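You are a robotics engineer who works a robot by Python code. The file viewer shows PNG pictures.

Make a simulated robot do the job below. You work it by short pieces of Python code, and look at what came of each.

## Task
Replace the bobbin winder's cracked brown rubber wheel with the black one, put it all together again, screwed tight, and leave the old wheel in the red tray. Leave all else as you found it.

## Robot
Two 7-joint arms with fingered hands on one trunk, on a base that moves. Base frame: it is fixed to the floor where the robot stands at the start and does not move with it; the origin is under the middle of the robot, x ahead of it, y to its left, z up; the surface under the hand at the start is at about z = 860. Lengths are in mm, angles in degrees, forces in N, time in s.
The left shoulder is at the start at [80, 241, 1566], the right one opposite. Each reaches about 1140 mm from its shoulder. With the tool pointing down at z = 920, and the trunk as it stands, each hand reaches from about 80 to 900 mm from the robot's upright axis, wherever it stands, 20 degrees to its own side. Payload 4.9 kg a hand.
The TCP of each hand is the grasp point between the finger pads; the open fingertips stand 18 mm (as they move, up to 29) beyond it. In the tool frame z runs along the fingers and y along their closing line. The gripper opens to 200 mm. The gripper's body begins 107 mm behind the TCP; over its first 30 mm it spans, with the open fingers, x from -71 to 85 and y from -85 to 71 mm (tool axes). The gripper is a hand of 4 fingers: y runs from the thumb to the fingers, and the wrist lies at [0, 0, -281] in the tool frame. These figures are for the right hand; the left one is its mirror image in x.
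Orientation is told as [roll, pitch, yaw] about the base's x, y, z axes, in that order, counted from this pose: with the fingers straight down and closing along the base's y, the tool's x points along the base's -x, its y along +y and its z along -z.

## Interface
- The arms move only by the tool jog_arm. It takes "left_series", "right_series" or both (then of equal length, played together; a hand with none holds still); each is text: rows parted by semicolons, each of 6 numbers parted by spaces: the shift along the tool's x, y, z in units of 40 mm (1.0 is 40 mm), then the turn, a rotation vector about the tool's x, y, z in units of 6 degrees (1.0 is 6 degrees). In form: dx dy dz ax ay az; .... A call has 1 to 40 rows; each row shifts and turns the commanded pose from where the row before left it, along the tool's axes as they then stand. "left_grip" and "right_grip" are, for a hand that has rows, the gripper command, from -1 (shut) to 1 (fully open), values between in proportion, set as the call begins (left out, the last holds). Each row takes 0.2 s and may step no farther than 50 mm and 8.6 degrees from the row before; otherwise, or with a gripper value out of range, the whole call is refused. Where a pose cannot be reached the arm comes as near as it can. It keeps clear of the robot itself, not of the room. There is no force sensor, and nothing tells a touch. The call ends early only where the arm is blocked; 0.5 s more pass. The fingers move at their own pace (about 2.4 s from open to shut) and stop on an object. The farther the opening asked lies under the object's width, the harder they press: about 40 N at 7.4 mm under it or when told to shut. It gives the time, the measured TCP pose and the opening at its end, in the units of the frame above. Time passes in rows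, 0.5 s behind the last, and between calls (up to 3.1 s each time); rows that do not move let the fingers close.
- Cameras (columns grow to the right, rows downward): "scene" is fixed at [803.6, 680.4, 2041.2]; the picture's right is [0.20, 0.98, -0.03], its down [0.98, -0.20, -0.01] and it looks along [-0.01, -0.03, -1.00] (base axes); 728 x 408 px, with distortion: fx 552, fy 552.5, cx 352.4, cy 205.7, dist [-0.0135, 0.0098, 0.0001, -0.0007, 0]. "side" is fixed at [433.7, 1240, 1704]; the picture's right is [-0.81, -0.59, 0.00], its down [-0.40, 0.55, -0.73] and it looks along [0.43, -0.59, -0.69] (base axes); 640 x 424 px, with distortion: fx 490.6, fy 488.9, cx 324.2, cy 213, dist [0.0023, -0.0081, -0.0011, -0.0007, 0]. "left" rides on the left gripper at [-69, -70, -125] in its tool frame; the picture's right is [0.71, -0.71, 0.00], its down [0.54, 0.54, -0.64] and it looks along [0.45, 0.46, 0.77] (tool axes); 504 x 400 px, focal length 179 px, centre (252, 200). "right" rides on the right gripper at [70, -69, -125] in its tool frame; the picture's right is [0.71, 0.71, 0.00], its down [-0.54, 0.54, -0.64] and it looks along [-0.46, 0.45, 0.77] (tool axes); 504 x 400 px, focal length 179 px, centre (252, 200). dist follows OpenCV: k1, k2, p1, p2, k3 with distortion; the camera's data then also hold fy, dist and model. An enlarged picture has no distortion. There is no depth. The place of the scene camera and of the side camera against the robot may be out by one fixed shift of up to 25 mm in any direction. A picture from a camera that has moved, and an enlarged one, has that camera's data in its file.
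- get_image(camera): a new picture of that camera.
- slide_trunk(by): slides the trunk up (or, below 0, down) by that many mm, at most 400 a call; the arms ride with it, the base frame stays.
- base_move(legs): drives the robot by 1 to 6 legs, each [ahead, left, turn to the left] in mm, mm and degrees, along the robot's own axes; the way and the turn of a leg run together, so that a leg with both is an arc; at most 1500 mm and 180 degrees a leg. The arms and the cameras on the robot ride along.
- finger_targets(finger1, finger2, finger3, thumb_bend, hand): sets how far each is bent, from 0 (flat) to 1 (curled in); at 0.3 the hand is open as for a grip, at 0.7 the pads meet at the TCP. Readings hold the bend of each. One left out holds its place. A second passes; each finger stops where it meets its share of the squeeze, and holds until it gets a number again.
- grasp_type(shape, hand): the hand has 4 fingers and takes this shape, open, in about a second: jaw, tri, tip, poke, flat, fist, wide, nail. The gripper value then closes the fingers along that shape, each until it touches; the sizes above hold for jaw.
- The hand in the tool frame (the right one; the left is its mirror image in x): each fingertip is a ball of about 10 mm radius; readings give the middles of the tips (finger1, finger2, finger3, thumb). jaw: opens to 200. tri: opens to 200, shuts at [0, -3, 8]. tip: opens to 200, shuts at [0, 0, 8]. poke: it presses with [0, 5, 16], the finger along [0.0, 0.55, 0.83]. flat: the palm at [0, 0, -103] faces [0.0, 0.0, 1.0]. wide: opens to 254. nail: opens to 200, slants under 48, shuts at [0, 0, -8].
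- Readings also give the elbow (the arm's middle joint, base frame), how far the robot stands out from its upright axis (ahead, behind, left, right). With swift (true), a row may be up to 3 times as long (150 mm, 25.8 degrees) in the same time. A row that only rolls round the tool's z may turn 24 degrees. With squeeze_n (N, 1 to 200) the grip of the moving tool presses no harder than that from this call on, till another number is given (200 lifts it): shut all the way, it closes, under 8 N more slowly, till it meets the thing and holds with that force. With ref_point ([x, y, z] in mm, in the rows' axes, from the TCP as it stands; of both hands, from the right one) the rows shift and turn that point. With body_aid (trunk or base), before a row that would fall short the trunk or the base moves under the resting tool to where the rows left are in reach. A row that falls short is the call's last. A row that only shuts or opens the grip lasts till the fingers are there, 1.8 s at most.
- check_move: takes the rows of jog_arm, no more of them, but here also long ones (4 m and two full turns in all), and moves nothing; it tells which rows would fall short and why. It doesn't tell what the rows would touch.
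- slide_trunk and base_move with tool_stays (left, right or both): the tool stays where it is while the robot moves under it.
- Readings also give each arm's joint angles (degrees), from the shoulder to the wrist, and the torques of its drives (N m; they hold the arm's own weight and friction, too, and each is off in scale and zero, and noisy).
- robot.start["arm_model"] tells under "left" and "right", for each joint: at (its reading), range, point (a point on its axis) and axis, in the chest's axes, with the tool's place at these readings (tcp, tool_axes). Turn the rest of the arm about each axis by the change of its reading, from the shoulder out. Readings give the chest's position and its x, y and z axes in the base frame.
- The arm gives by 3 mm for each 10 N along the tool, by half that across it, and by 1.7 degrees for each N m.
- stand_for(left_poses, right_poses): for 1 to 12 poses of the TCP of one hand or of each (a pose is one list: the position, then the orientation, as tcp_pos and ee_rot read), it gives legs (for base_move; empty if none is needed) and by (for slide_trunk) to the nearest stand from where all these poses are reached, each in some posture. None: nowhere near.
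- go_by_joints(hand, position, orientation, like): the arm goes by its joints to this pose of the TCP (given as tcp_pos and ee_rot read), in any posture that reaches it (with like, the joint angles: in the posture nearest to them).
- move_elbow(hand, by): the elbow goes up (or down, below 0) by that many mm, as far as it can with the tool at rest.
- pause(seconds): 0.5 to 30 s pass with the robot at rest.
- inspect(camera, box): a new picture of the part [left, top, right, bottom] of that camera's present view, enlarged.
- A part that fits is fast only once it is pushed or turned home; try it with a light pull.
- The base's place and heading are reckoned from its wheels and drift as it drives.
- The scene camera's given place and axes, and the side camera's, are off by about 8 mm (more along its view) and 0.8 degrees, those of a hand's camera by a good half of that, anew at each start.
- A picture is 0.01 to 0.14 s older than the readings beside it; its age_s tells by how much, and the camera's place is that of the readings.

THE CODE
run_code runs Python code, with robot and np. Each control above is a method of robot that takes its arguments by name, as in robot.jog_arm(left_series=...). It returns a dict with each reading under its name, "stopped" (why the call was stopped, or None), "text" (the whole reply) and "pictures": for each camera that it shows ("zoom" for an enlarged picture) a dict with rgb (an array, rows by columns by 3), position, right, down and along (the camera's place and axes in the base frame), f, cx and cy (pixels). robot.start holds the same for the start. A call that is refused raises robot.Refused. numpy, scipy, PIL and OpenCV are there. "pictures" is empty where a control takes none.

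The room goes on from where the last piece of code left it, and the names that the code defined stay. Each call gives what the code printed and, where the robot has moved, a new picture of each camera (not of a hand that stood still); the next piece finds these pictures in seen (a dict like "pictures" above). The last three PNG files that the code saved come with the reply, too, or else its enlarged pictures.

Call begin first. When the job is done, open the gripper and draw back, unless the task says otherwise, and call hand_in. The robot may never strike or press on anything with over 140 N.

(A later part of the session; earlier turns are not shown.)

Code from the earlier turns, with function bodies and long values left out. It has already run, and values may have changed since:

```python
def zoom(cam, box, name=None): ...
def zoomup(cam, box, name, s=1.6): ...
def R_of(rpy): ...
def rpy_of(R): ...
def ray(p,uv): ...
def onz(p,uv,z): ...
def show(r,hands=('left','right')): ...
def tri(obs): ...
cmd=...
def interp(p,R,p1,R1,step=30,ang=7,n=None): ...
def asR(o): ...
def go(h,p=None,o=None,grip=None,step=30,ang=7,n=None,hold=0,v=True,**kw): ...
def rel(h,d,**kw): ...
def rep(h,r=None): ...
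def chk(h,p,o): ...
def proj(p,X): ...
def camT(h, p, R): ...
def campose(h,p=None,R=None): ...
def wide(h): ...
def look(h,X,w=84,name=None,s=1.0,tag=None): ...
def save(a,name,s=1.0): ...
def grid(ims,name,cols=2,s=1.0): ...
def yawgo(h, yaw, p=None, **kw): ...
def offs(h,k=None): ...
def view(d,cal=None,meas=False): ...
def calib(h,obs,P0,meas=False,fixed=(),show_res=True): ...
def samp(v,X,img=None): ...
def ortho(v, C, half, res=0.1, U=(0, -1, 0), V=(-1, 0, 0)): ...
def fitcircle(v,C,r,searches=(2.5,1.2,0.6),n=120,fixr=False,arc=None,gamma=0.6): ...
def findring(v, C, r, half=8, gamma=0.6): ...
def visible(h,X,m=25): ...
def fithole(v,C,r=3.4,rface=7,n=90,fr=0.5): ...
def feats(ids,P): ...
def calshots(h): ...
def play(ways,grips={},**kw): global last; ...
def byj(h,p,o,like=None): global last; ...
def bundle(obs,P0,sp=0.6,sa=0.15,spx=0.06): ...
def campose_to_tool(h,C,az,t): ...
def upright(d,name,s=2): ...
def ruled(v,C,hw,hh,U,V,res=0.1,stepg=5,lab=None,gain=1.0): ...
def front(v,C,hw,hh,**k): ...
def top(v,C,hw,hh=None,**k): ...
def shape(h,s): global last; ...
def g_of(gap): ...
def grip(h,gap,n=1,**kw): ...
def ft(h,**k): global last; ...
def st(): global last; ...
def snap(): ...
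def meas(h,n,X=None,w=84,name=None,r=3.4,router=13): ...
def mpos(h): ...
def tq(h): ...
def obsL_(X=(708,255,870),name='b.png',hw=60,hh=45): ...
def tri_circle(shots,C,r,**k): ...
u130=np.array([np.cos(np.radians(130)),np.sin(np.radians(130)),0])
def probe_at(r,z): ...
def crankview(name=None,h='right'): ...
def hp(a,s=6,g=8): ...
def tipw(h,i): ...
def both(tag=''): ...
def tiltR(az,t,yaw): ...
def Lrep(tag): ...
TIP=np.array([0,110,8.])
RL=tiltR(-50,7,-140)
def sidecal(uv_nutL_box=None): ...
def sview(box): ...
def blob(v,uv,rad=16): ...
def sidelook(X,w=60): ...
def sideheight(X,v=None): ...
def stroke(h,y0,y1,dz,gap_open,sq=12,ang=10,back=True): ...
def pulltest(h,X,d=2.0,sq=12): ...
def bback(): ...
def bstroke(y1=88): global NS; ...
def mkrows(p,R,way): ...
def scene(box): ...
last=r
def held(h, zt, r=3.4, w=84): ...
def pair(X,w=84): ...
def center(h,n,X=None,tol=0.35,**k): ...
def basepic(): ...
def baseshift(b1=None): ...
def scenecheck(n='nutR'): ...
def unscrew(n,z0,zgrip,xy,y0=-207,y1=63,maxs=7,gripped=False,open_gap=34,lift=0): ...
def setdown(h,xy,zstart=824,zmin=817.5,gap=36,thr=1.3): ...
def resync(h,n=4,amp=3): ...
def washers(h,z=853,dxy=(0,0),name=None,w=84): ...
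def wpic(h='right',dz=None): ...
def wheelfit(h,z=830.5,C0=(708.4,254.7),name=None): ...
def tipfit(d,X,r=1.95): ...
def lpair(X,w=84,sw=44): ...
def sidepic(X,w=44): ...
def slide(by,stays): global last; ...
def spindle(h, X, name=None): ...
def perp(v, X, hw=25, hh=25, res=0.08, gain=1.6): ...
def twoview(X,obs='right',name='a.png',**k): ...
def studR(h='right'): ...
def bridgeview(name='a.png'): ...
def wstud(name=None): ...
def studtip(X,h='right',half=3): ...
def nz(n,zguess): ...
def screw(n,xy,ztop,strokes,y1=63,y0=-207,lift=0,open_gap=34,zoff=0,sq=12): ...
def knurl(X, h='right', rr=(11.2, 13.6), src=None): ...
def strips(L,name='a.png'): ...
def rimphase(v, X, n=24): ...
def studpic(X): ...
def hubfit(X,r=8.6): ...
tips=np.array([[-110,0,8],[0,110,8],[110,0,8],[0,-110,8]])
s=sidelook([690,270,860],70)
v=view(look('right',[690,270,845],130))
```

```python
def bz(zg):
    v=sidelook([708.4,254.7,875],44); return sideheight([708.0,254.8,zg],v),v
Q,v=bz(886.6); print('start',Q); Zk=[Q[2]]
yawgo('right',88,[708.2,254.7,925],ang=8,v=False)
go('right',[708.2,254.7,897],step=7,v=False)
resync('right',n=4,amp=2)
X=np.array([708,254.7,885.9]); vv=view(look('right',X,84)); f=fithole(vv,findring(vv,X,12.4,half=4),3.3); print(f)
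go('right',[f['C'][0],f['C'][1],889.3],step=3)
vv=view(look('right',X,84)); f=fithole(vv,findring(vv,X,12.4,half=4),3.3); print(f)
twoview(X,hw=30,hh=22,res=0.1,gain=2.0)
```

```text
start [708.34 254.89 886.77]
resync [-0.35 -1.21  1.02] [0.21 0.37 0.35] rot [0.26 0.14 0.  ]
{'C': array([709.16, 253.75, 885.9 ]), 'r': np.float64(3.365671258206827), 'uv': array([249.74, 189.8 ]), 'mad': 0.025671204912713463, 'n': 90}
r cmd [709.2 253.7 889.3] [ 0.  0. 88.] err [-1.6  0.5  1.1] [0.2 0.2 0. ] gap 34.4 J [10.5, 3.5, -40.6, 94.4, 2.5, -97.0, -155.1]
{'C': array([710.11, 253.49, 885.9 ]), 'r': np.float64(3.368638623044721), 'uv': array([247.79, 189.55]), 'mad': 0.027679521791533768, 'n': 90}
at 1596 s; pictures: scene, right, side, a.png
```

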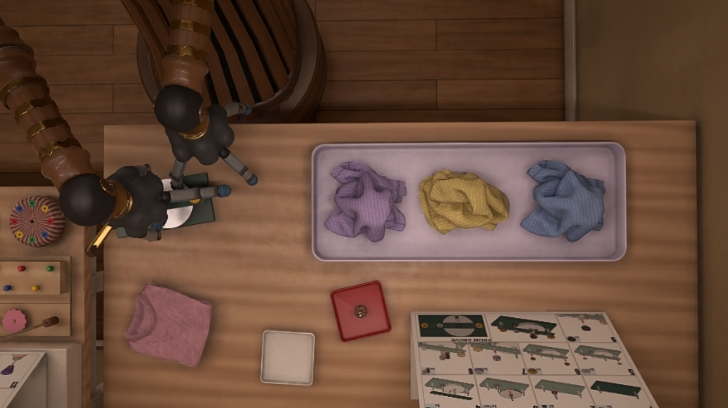

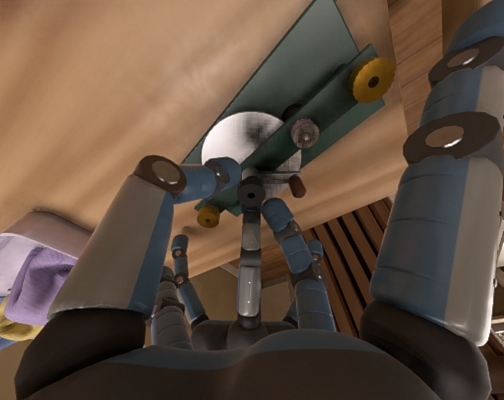

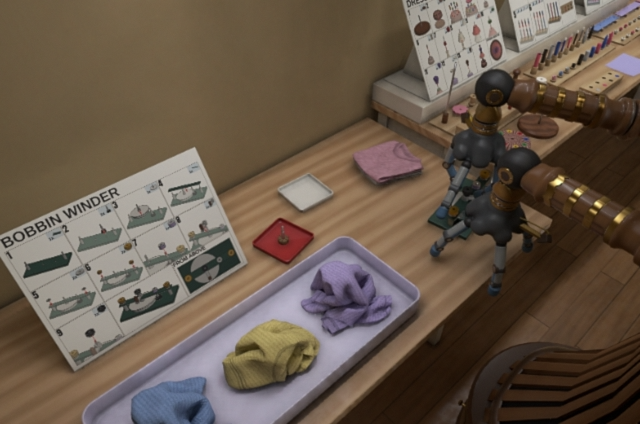

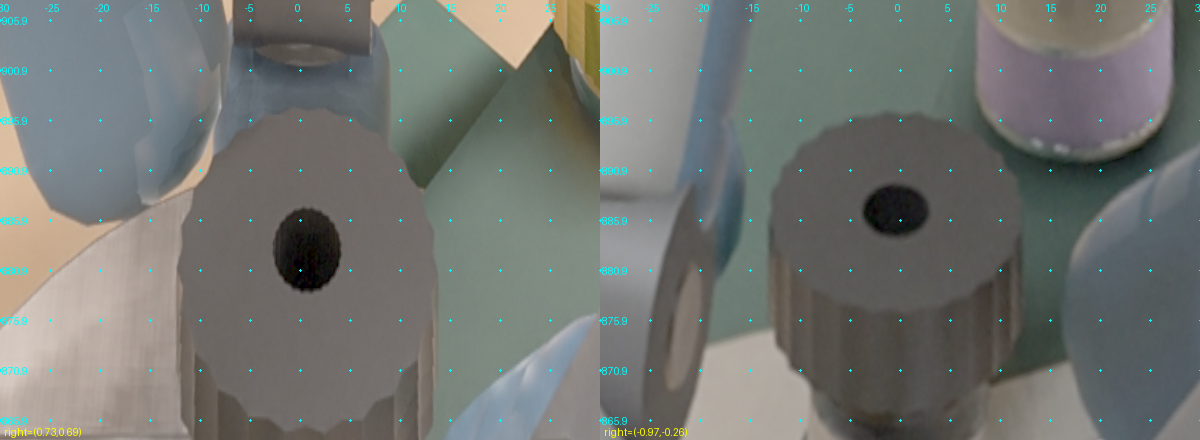

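```python
BXY=np.array([709.6,253.9]); go('right',[*BXY,888.5],v=False)
NB=0
def cwstroke(sq=12,press=0.5,y0=-10,y1=88,gapc=17):
    global NB
    z0=cmd['right'][0][2]
    go('right',grip=g_of(gapc),v=False,hold=2,squeeze_n=sq); g=last['right_finger_gap']
    yawgo('right',y0,cmd['right'][0]+[0,0,-0.27-press],ang=8,v=False); NB+=1
    t=tq('right'); e=mpos('right')-cmd['right'][0]
    go('right',grip=g_of(34),v=False,hold=1); yawgo('right',y1,[*BXY,z0-0.27],ang=8,v=False)
    Q,v=bz(Zk[-1]-0.27); Zk.append(Q[2])
    print(NB,'gap',g,'tq7',t[6],'tq4',t[3],'err',e.round(1),(mpos('right')-cmd['right'][0]).round(1),'nut',Q.round(2),flush=True); return v
for i in range(3): v=cwstroke()
save(perp(v,[708.2,254.8,880],hw=45,hh=30,res=0.1,gain=2),'a.png'); Lrep('L')
crankview('b.png');
```

```text
1 gap 21.8 tq7 0.22 tq4 17.08 err [-1.   1.  -0.4] [ 0.2  0.8 -0.3] nut [708.39 254.9  886.5 ]
2 gap 23.2 tq7 0.29 tq4 14.21 err [-0.4  0.5 -1.4] [-0.8  0.1  0.5] nut [708.35 254.89 886.24]
3 gap 21.3 tq7 0.25 tq4 16.21 err [ 0.3  1.1 -0.6] [-0.8  2.1 -1.2] nut [708.4  254.91 885.82]
L tip [0.4, 110.5, 7.9] [679.6 285.5 837. ] rot(tool) [-1.4 -0.1  0.2] tq [8.0, -0.47, -0.89, -0.04]
at 1625 s; pictures: scene, side, a.png, b.png
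```

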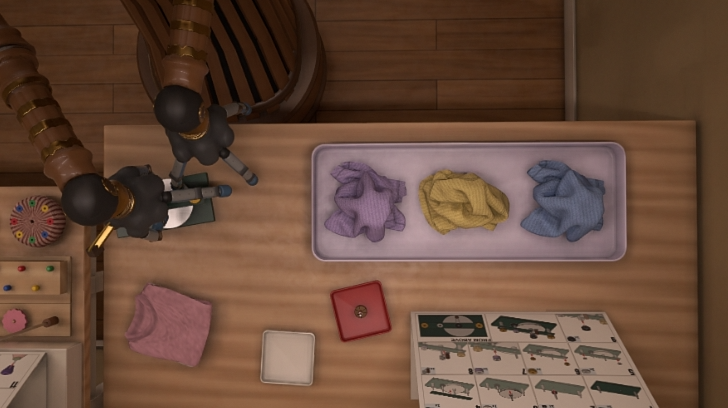

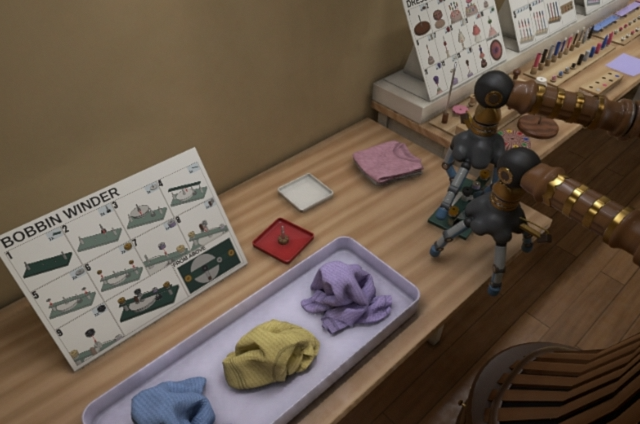

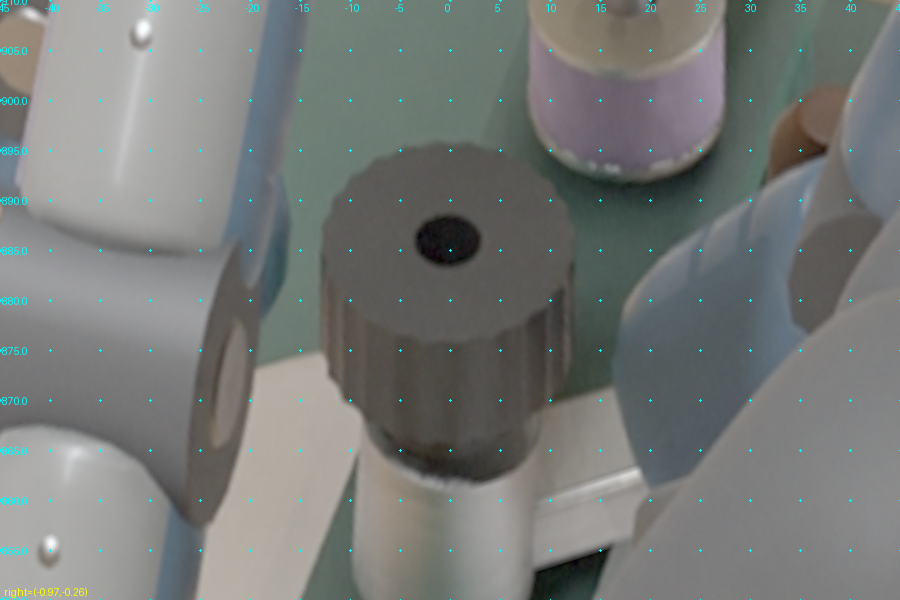

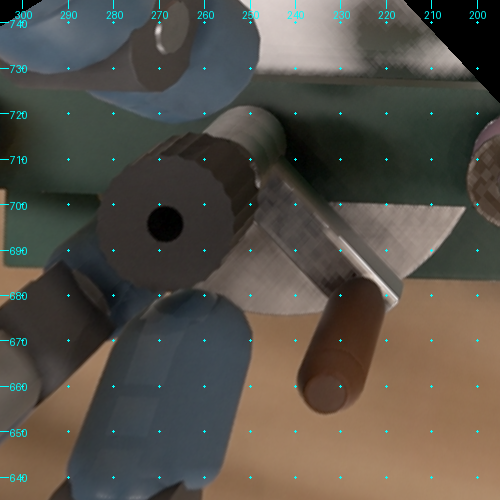

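```python
for i in range(6):
    v=cwstroke(); tp=tipw('left',1); print('   Ltip',tp.round(1),tq('left')[3])
    if tp[0]>682.5: break
save(perp(v,[708.2,254.8,880],hw=45,hh=30,res=0.1,gain=2),'a.png'); Lrep('L')
crankview('b.png');
```

```text
4 gap 23.0 tq7 0.28 tq4 16.99 err [ 0.6  1.5 -1.1] [ 0.6  1.5 -0.6] nut [708.54 254.95 885.66]
   Ltip [679.8 286.9 838. ] 8.61
5 gap 23.4 tq7 0.27 tq4 16.23 err [-1.3  0.9 -0.7] [-0.4  0.7 -0.9] nut [708.45 254.92 885.35]
   Ltip [679.7 287.1 837.6] 7.9
6 gap 22.8 tq7 0.26 tq4 16.02 err [-0.5 -0.2  0.4] [1.3 0.3 0.2] nut [708.36 254.9  885.22]
   Ltip [679.9 287.  837.9] 8.04
7 gap 22.4 tq7 0.25 tq4 15.87 err [-0.4  1.3 -0.5] [ 1.3  2.2 -0.2] nut [708.36 254.9  884.98]
   Ltip [679.9 286.6 837.7] 8.08
8 gap 22.0 tq7 0.26 tq4 16.03 err [-0.5  0.4  0.2] [ 1.   0.8 -0.4] nut [708.57 254.95 884.5 ]
   Ltip [679.9 286.2 838.7] 7.98
9 gap 23.1 tq7 0.3 tq4 16.73 err [-0.7  0.5 -0.2] [-1.6  1.7  0.2] nut [708.43 254.92 884.46]
   Ltip [679.1 285.8 837.7] 7.96
L tip [-0.6, 109.8, 8.3] [679.1 285.8 837.7] rot(tool) [-1.7  0.1  0. ] tq [7.96, -0.44, -1.06, -0.1]
at 1683 s; pictures: scene, side, a.png, b.png
```

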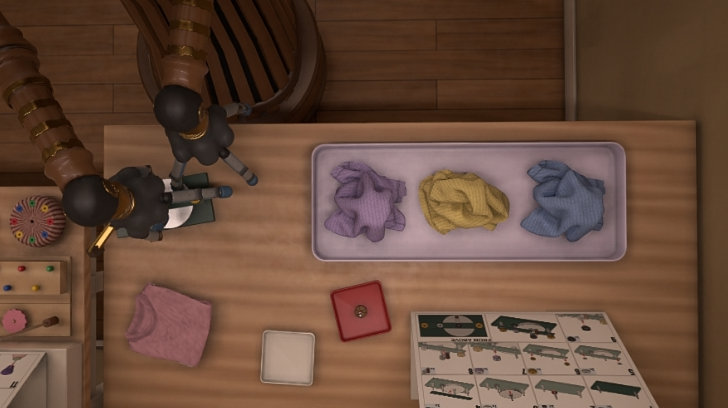

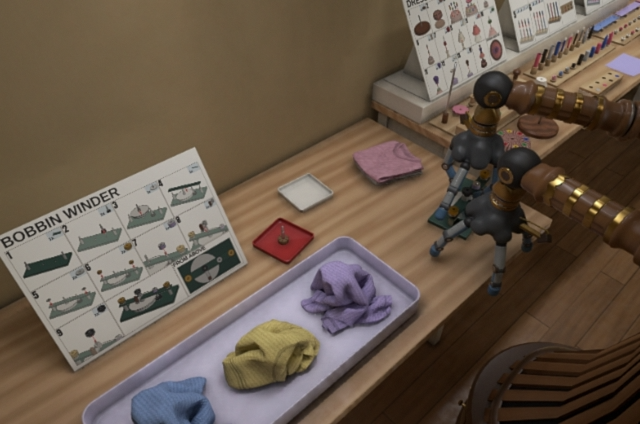

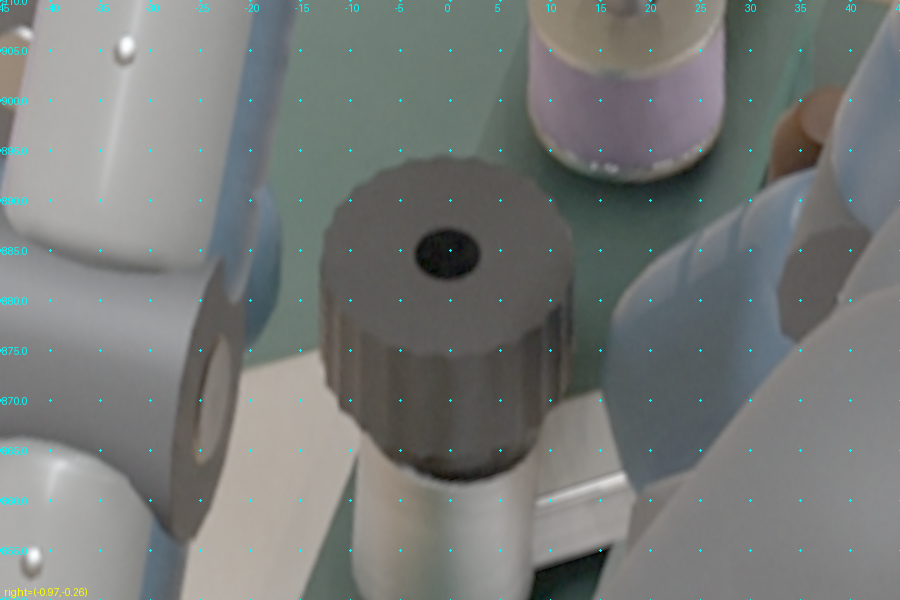

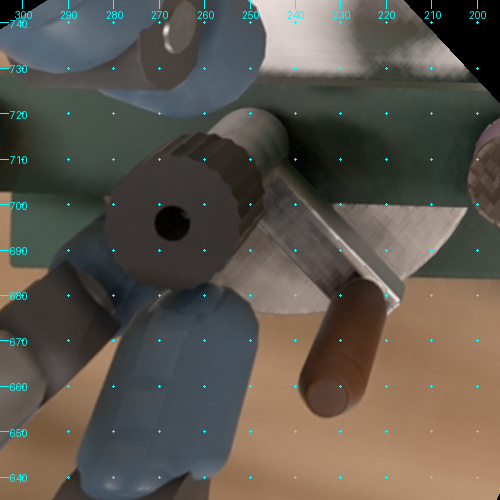

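```python
for i in range(5):
    v=cwstroke(); tp=tipw('left',1); print('   Ltip',tp.round(1),tq('left')[3])
    if tp[0]>682.5: break
save(perp(v,[708.2,254.8,880],hw=45,hh=30,res=0.1,gain=2),'a.png'); Lrep('L')
crankview('b.png');
```

```text
10 gap 23.0 tq7 0.31 tq4 17.16 err [-0.7  0.3 -0.2] [ 0.7 -0.1 -0.1] nut [708.58 254.96 884.  ]
   Ltip [679.2 285.9 838.1] 8.0
11 gap 22.5 tq7 0.24 tq4 18.37 err [ 0.3 -0.   0.7] [-0.3  1.2 -1.4] nut [708.54 254.95 883.87]
   Ltip [679.4 286.2 838. ] 7.55
12 gap 22.5 tq7 0.27 tq4 15.45 err [0.7 0.6 0.5] [0.6 0.8 0.7] nut [708.32 254.89 883.74]
   Ltip [679.5 286.6 838. ] 8.03
13 gap 22.3 tq7 0.27 tq4 16.0 err [-0.4  0.3  0. ] [-0.4 -0.2 -0.9] nut [708.28 254.88 883.49]
   Ltip [679.3 286.5 837.8] 8.03
14 gap 23.8 tq7 0.29 tq4 16.39 err [ 0.1  0.1 -0.9] [-0.9  0.9 -0.5] nut [708.15 254.84 883.19]
   Ltip [679.4 286.4 837.8] 7.85
L tip [0.1, 109.5, 8.3] [679.4 286.4 837.8] rot(tool) [-1.7  0.1  0.1] tq [7.85, -0.48, -1.14, 0.01]
at 1734 s; pictures: scene, side, a.png, b.png
```

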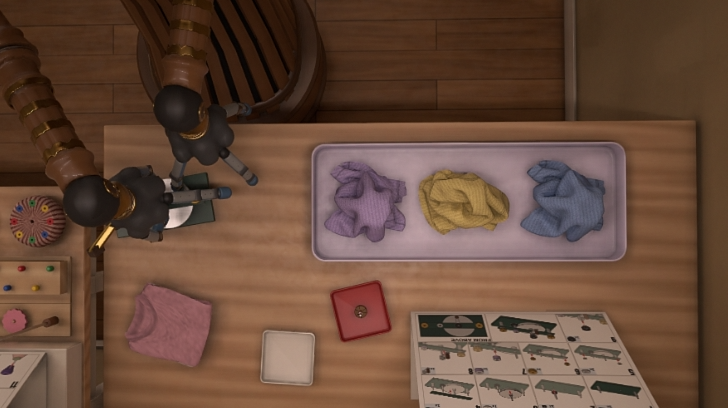

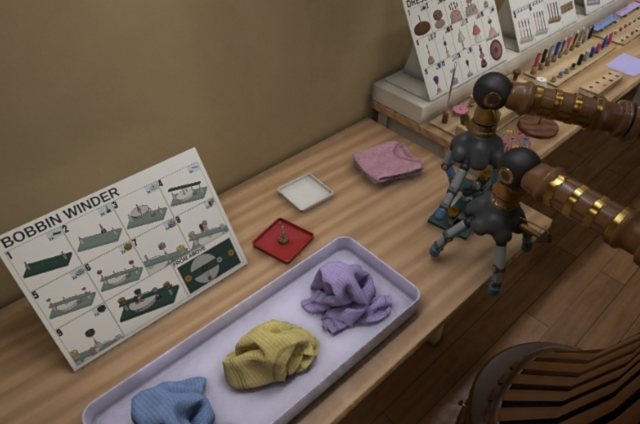

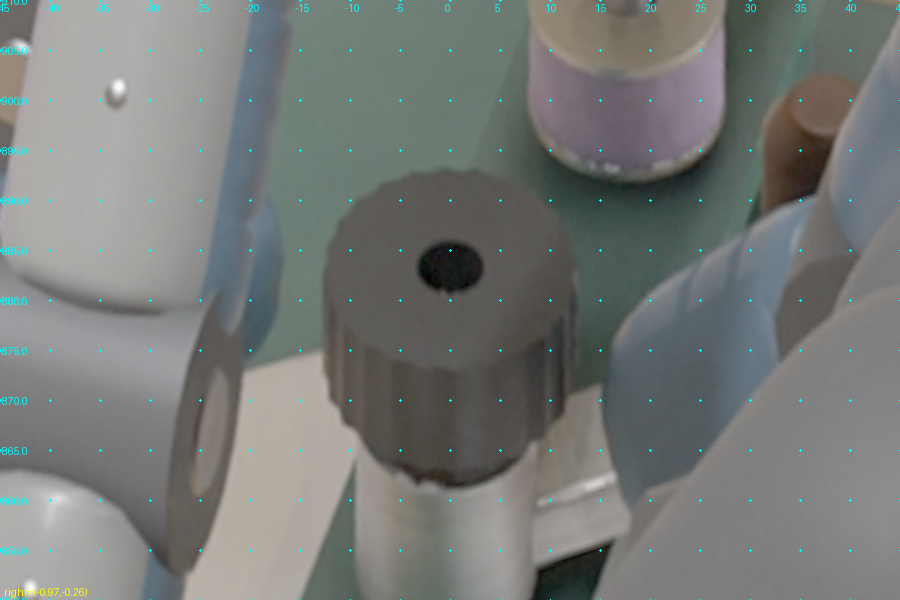

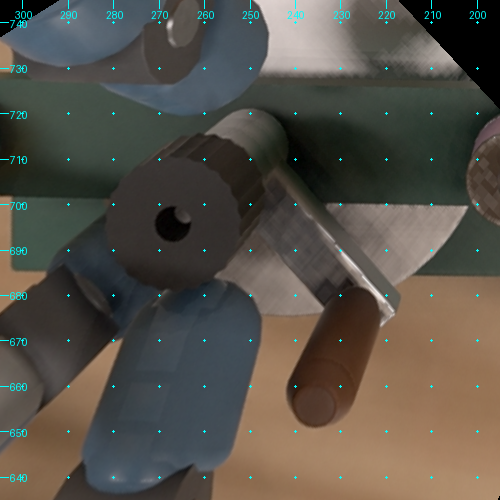

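```python
def wheelpic():
    v=view(look('right',[700,250,850],170)); return top(v,[700,252,856],60,res=0.25,stepg=20,gain=1.3)
def tstroke(sq,gapc,ys=(74,60,46,32,18,4,-10),lim=0.62):
    global NB
    z0=cmd['right'][0][2]; ims=[]
    go('right',grip=g_of(gapc),v=False,hold=2,squeeze_n=sq); print('gap',last['right_finger_gap'])
    for y in ys:
        yawgo('right',y,cmd['right'][0]+[0,0,-0.03],ang=5,v=False); t=tq('right'); tp=tipw('left',1)
        tips=np.array(last['right_fingertips'])[[1,3]]
        print(y,'tq7',t[6],'gap',last['right_finger_gap'],'tips',tips[:,:2].tolist(),'err',(mpos('right')-cmd['right'][0]).round(1),'Ltip',tp.round(1),tq('left')[3:],flush=True)
        if y in ys[1::2] or t[6]>lim: ims.append(wheelpic())
        if t[6]>lim or tp[0]>683.5: break
    NB+=1
    go('right',grip=g_of(34),v=False,hold=1); ims.append(wheelpic())
    return ims,z0
ims,z0=tstroke(20,14)
grid(ims,'a.png')
```

```text
gap 22.8
74 tq7 0.24 gap 22.6 tips [[2.7, 18.7], [-0.7, -18.3]] err [ 0.1  1.2 -0.7] Ltip [679.4 286.8 838. ] [7.48, -0.6, -1.05, -0.06]
60 tq7 0.32 gap 22.9 tips [[0.2, 18.1], [-0.7, -18.3]] err [-1.3  0.7 -1.3] Ltip [679.6 286.6 838. ] [8.0, -0.36, -0.86, -0.07]
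46 tq7 0.27 gap 22.9 tips [[0.2, 18.1], [-0.7, -18.3]] err [-1.3  0.5 -1.4] Ltip [679.4 286.5 838. ] [7.23, -0.35, -0.9, 0.04]
32 tq7 0.26 gap 22.9 tips [[0.2, 18.1], [-0.7, -18.3]] err [-1.1  0.7 -1.5] Ltip [679.5 286.5 838. ] [7.44, -0.49, -1.06, 0.02]
18 tq7 0.31 gap 22.9 tips [[0.2, 18.1], [-0.7, -18.3]] err [-1.2  0.7 -1.5] Ltip [679.8 287.4 838.5] [7.88, -0.57, -1.34, -0.05]
4 tq7 0.33 gap 22.6 tips [[1.2, 19.0], [-0.7, -18.3]] err [-0.8  0.5 -1.5] Ltip [679.9 286.1 837.7] [7.93, -0.34, -1.03, 0.03]
-10 tq7 0.28 gap 22.6 tips [[0.4, 17.9], [-0.7, -18.3]] err [-0.1 -0.1 -0.9] Ltip [680.2 286.4 838.1] [7.94, -0.34, -1.18, -0.12]
at 1746 s; pictures: scene, right, side, a.png
```

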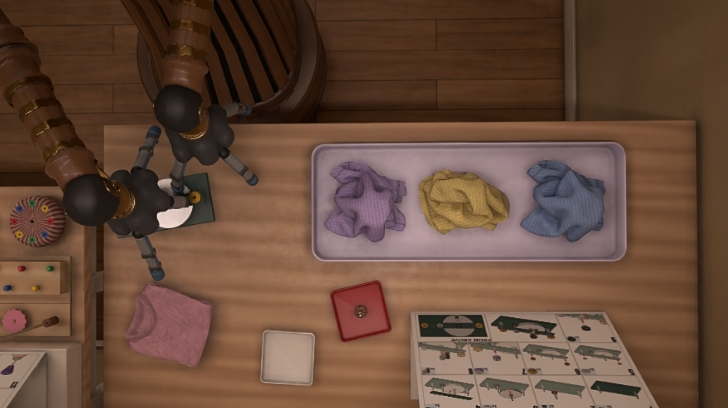

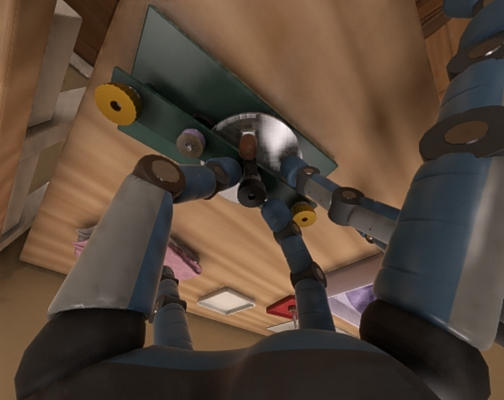

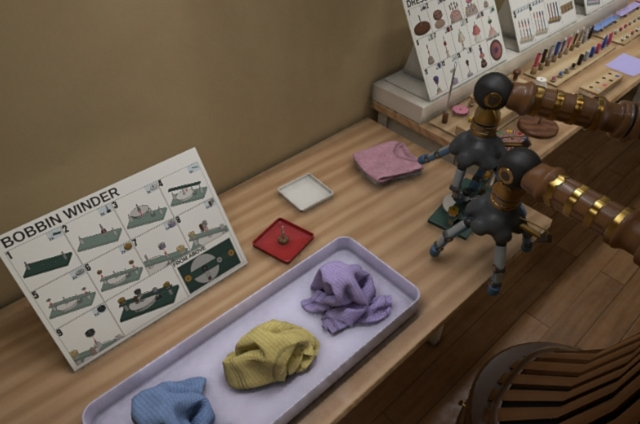

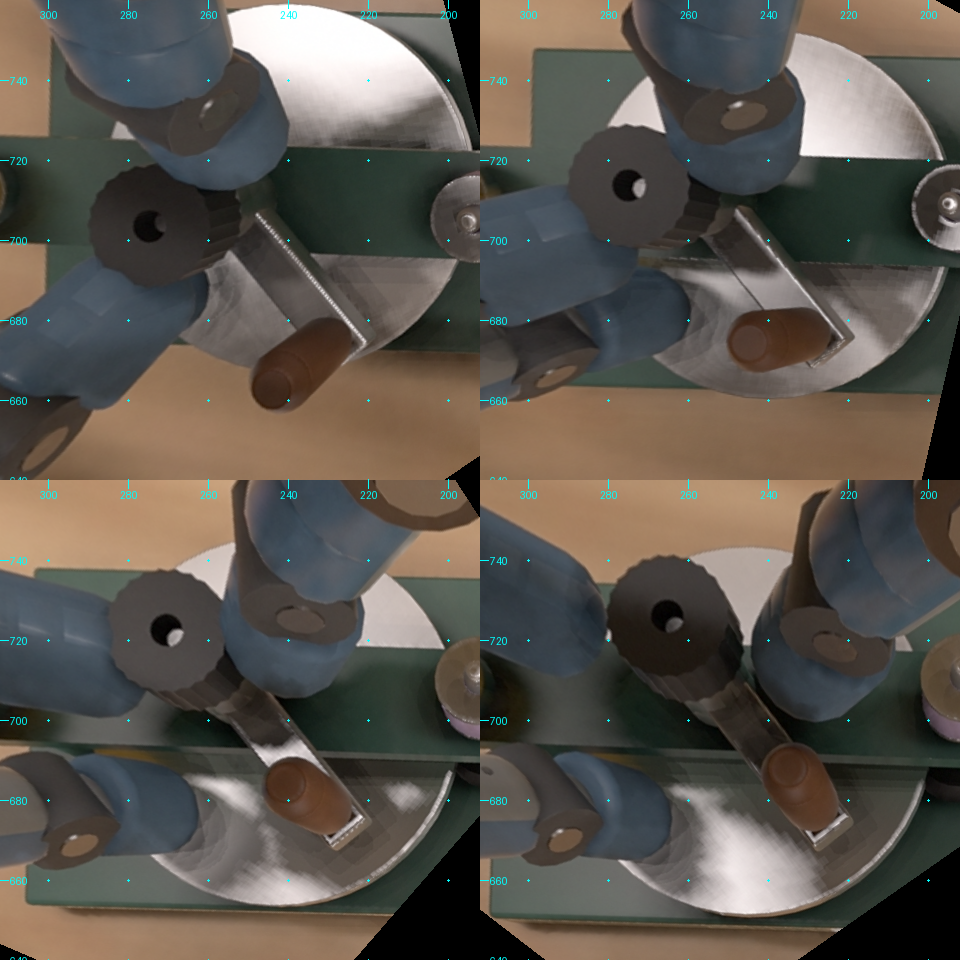

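```python
yawgo('right',88,[*BXY,z0+0.2],ang=8,v=False)
Q,v=bz(882.9); print(Q)
go('left',probe_at(48,828.5),RL,step=3,v=False); Lrep('L'); print([tipw('left',i).round(0) for i in range(4)])
ims,z0=tstroke(28,10)
grid(ims,'a.png')
```

```text
[708.   254.8  883.08]
L tip [-0.1, 111.1, 8.1] [678.3 288.3 838. ] rot(tool) [-2.3  0.1  0. ] tq [6.02, -0.51, -1.39, 0.01]
[array([524., 302., 820.]), array([678., 288., 838.]), array([692., 443., 821.]), array([538., 456., 802.])]
gap 20.9
74 tq7 0.29 gap 21.1 tips [[3.2, 17.6], [0.5, -17.6]] err [ 0.3  1.7 -2.1] Ltip [679.5 288.4 837.2] [6.32, -0.82, -1.7, -0.05]
60 tq7 0.37 gap 20.9 tips [[1.9, 17.9], [0.5, -17.6]] err [ 0.1  1.9 -1.8] Ltip [679.5 288.4 837.5] [6.0, -0.87, -1.98, 0.08]
46 tq7 0.36 gap 20.9 tips [[1.9, 17.9], [0.5, -17.6]] err [-0.1  1.5 -1.4] Ltip [679.7 288.2 837.6] [6.34, -0.86, -1.88, -0.14]
32 tq7 0.4 gap 20.8 tips [[1.9, 17.9], [0.3, -18.2]] err [ 0.2  1.5 -1.3] Ltip [680.2 288.4 837.3] [5.5, -0.79, -1.82, -0.04]
18 tq7 0.44 gap 20.9 tips [[1.1, 18.5], [0.3, -18.2]] err [-0.2  0.9 -1.2] Ltip [680.3 288.7 837.7] [6.26, -0.55, -2.08, -0.21]
4 tq7 0.45 gap 21.8 tips [[1.1, 18.5], [0.3, -18.2]] err [-0.1  0.9 -1.4] Ltip [680.7 288.  837.4] [5.5, -0.37, -1.72, -0.26]
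-10 tq7 0.47 gap 20.9 tips [[1.1, 17.0], [0.4, -19.2]] err [ 0.1  0.9 -1.2] Ltip [679.4 290.4 837.2] [5.07, -0.52, -2.41, -0.29]
at 1761 s; pictures: scene, side, a.png
```

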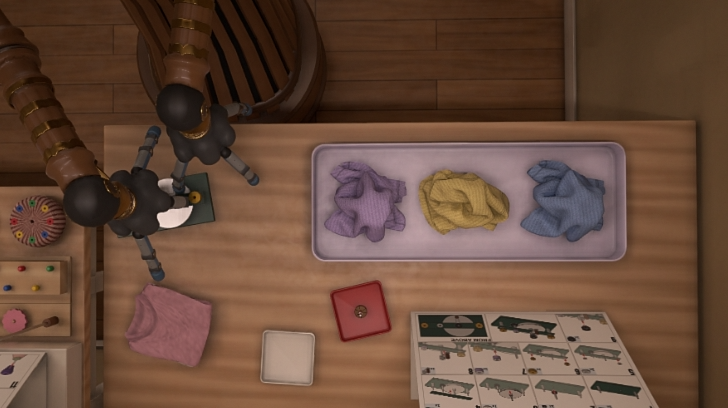

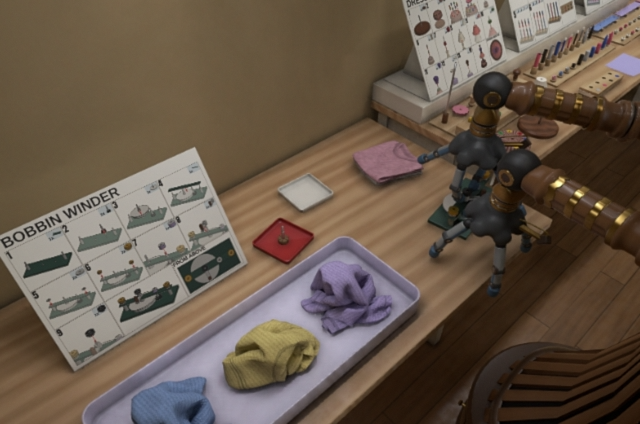

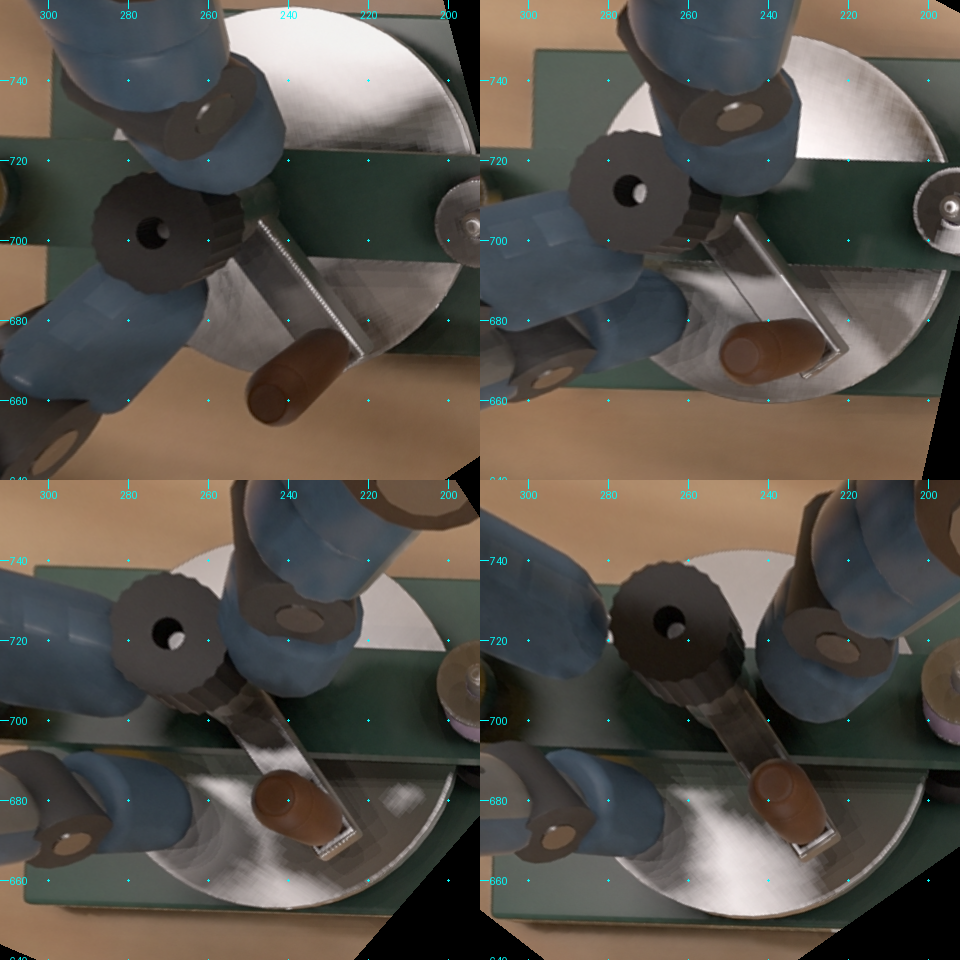

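```python
yawgo('right',78,[BXY[0]-0.3,BXY[1]-0.6,z0+0.8],ang=8,v=False)
ims,z0=tstroke(34,6,ys=(68,58,48,38,28,18,8,-2),lim=0.70)
grid(ims,'a.png')
```

```text
gap 22.5
68 tq7 0.43 gap 22.5 tips [[4.1, 17.9], [-0.5, -17.9]] err [ 0.4  2.6 -1.9] Ltip [680.6 290.1 837.9] [4.96, -0.31, -2.01, -0.35]
58 tq7 0.39 gap 22.5 tips [[2.5, 17.8], [-0.2, -15.5]] err [-2.7 -2.4 -0.7] Ltip [682.6 291.4 838.9] [5.51, -0.01, -2.16, -0.47]
48 tq7 0.44 gap 22.5 tips [[4.3, 18.2], [-0.2, -15.5]] err [-2.7 -2.1 -0.9] Ltip [681.4 289.9 837.8] [6.05, 0.01, -2.15, -0.32]
38 tq7 0.48 gap 22.2 tips [[5.9, 18.1], [-0.2, -15.5]] err [-1.3 -2.  -1.2] Ltip [681.5 290.7 837. ] [5.72, 0.24, -1.9, -0.41]
28 tq7 0.55 gap 22.2 tips [[4.6, 17.4], [-0.2, -15.5]] err [-3.  -0.4  0.1] Ltip [681.2 290.4 838. ] [5.15, 0.24, -1.97, -0.44]
18 tq7 0.53 gap 22.2 tips [[-5.7, 18.1], [-0.2, -16.7]] err [-1.7  0.1 -0.6] Ltip [680.2 290.2 838. ] [5.6, 0.09, -2.01, -0.47]
8 tq7 0.27 gap 1.1 tips [[-11.4, -12.0], [-0.5, -11.7]] err [ 2.6 -5.8  2.2] Ltip [680.2 291.3 837.6] [5.27, -0.06, -2.09, -0.28]
-2 tq7 0.25 gap 9.5 tips [[-8.1, 0.3], [-0.4, -12.2]] err [ 5.9 -4.7  8.1] Ltip [680.6 289.6 837.3] [6.04, 0.26, -1.52, -0.33]
at 1776 s; pictures: scene, right, side, a.png
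```

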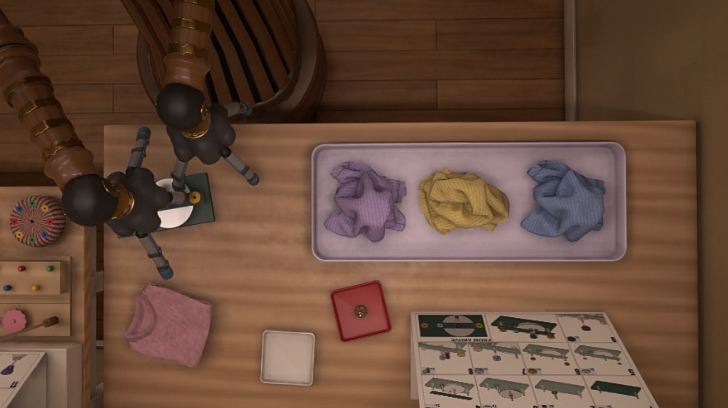

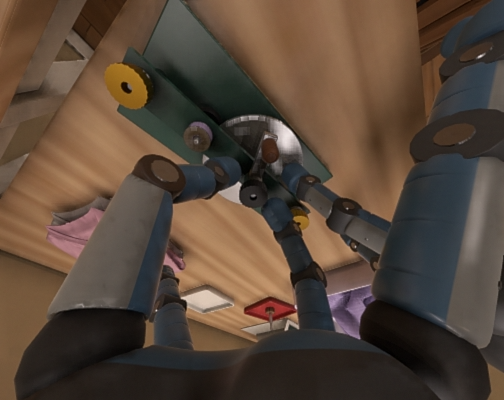

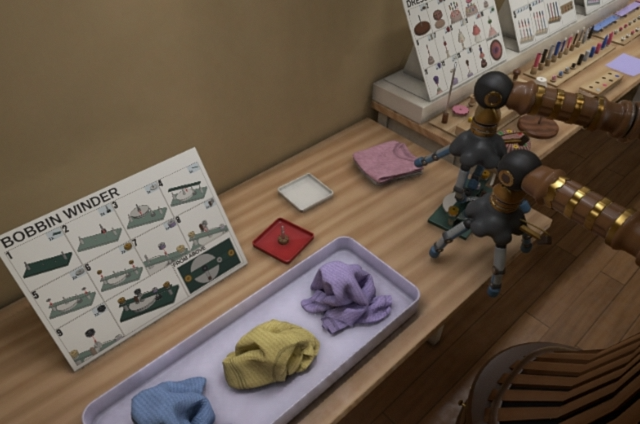

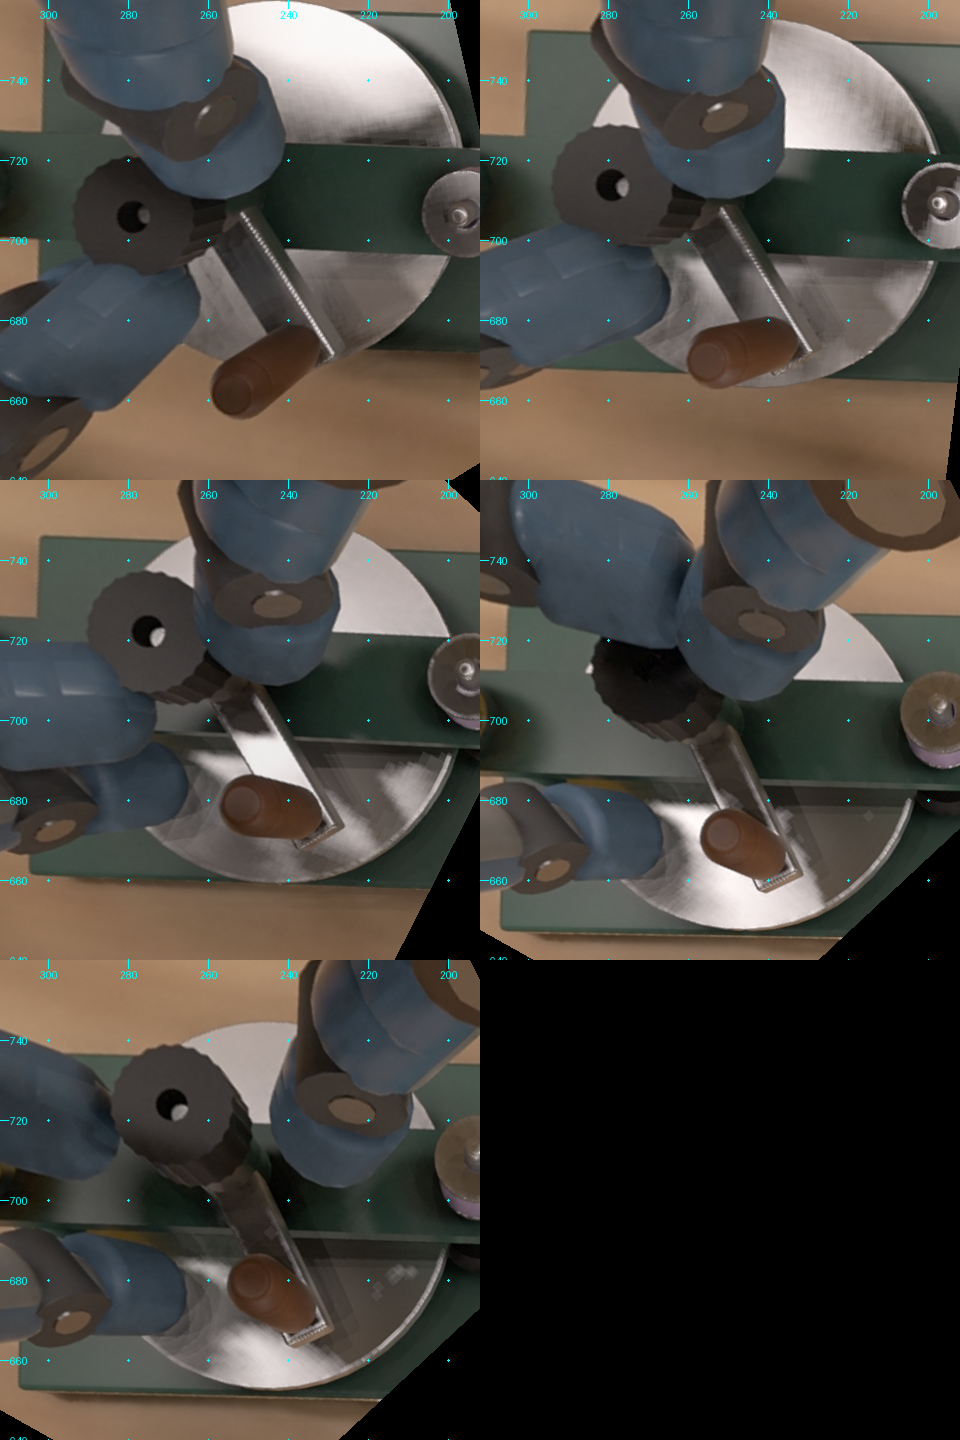

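```python
rel('right',[0,0,30],step=6,v=False)
go('right',[740,220,950],step=15,v=False)
yawgo('right',85,ang=8,v=False)
shape('right','jaw'); go('right',grip=g_of(32),hold=2,v=False,squeeze_n=12)
go('right',[708.2,254.7,915],step=15,v=False)
a=wheelpic()
Q,v=bz(882.9); print(Q)
b=perp(v,[708.2,254.8,880],hw=45,hh=30,res=0.125,gain=2)
X1,_=nz('nutR',869); X2,_=nz('nutL',868.3); print(X1,X2)
grid([a,b],'a.png'); Lrep('L')
```

```text
[704.05 253.75 882.92]
[706.54 141.01 869.19] [710.36 324.73 868.5 ]
L tip [0.2, 110.2, 8.8] [679.7 289.2 837.2] rot(tool) [-2.4  0.3 -0.4] tq [5.62, -0.41, -1.71, -0.15]
at 1787 s; pictures: scene, right, side, a.png
```

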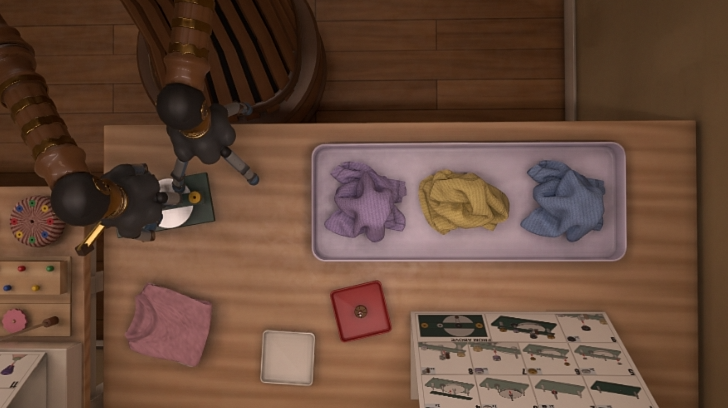

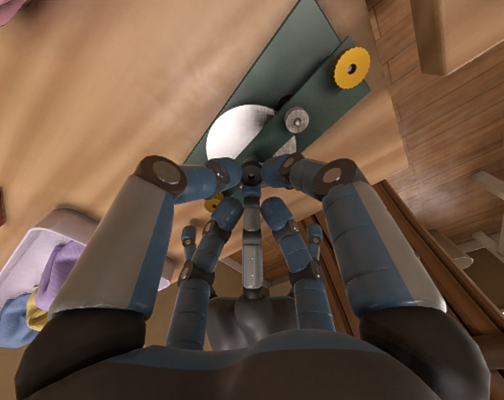

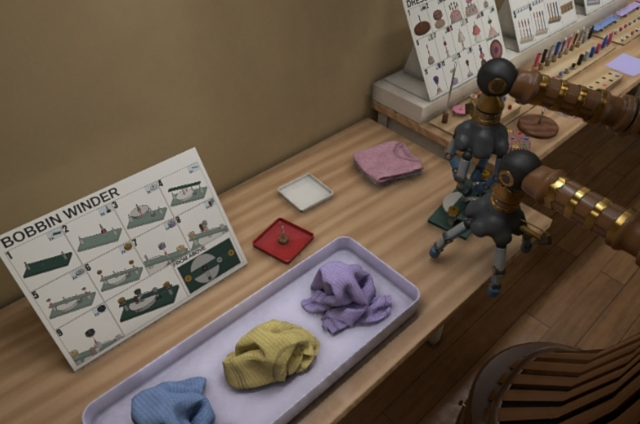

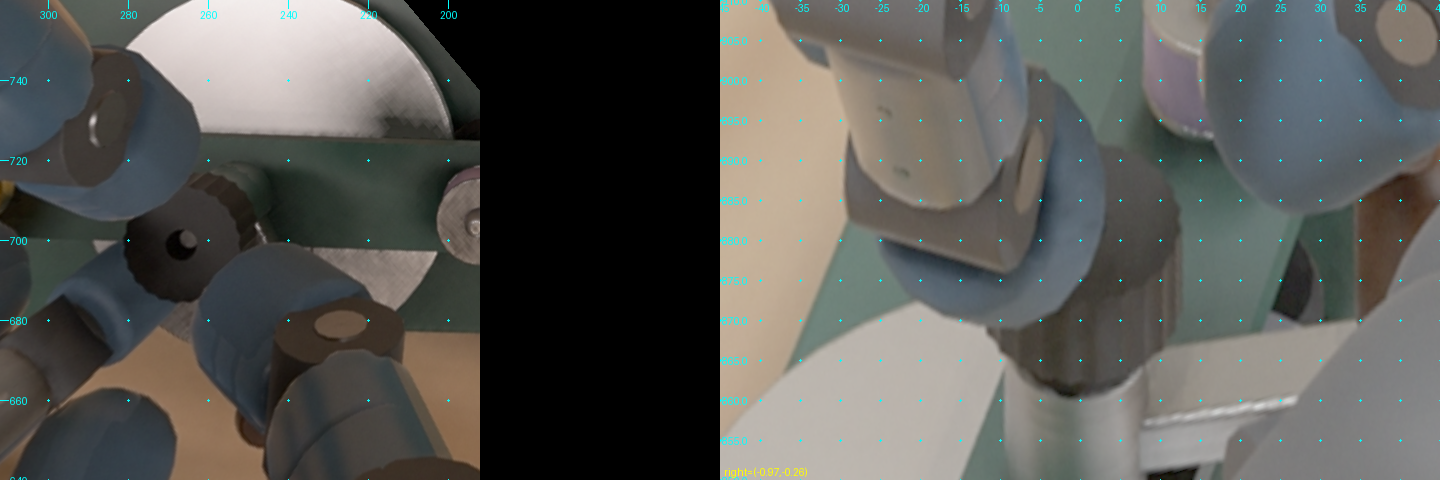

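```python
yawgo('right',83,[708.2,254.7,897],step=6,v=False)
resync('right',n=4,amp=2)
X=np.array([708,254.7,882.1]); vv=view(look('right',X,84)); f=fithole(vv,findring(vv,X,12.4,half=4),3.3); print(f)
C4=f['C'][:2] if f and np.linalg.norm(f['C'][:2]-[708.3,254.7])<3 else np.array([708.3,254.7])
t0=np.array(tq('right'))
go('right',[*C4,885.5],step=3); print((np.array(tq('right'))-t0).round(1))
a=wheelpic()
grip('right',12,3,squeeze_n=28)
for y in (76,69,62,56):
    yawgo('right',y,ang=4,v=False); t=tq('right'); tp=tipw('left',1)
    print(y,'tq7',t[6],'gap',last['right_finger_gap'],'err',(mpos('right')-cmd['right'][0]).round(1),'Ltip',tp.round(1),tq('left')[3:],flush=True)
    if t[6]>0.74: break
b=wheelpic()
go('right',grip=g_of(32),v=False,hold=1)
c=wheelpic()
grid([a,b,c],'a.png')
```

```text
resync [0.47 0.91 0.09] [0.53 0.55 0.43] rot [-0.08  0.21  0.2 ]
{'C': array([710.08, 254.24, 882.1 ]), 'r': np.float64(3.296066798892417), 'uv': array([243.5 , 190.02]), 'mad': 0.044694111087778765, 'n': 90}
r cmd [710.1 254.2 885.5] [ 0.  0. 83.] err [-0.3 -0.  -0.8] [-0.1  0.2  0.2] gap 31.8 J [-0.6, 3.6, -29.2, 93.3, 1.8, -96.6, -150.8]
[-0.1 -0.2 -0.1  0.6 -0.   0.  -0.1]
r gap 19.7 [0.68, 0.66, 0.67, 0.66] [[17.3, -2.2, 7.8], [-0.6, 20.7, 7.8], [-19.4, -1.0, 6.7], [-0.8, -15.8, 7.1]]
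76 tq7 0.34 gap 19.8 err [ 0.9  0.2 -1.4] Ltip [679.6 288.8 837.2] [5.76, -0.52, -1.6, -0.03]
69 tq7 0.39 gap 19.7 err [ 0.6 -0.  -1.2] Ltip [679.7 288.8 837.1] [5.79, -0.35, -1.59, -0.09]
62 tq7 0.51 gap 19.3 err [ 1.2 -0.2 -1.7] Ltip [678.5 289.8 838.5] [5.85, -0.24, -1.51, -0.08]
56 tq7 0.16 gap 17.7 err [ 1.6  2.2 -1.3] Ltip [681.5 291.8 837.7] [5.52, -0.05, -1.69, -0.31]
at 1799 s; pictures: scene, right, side, a.png
```

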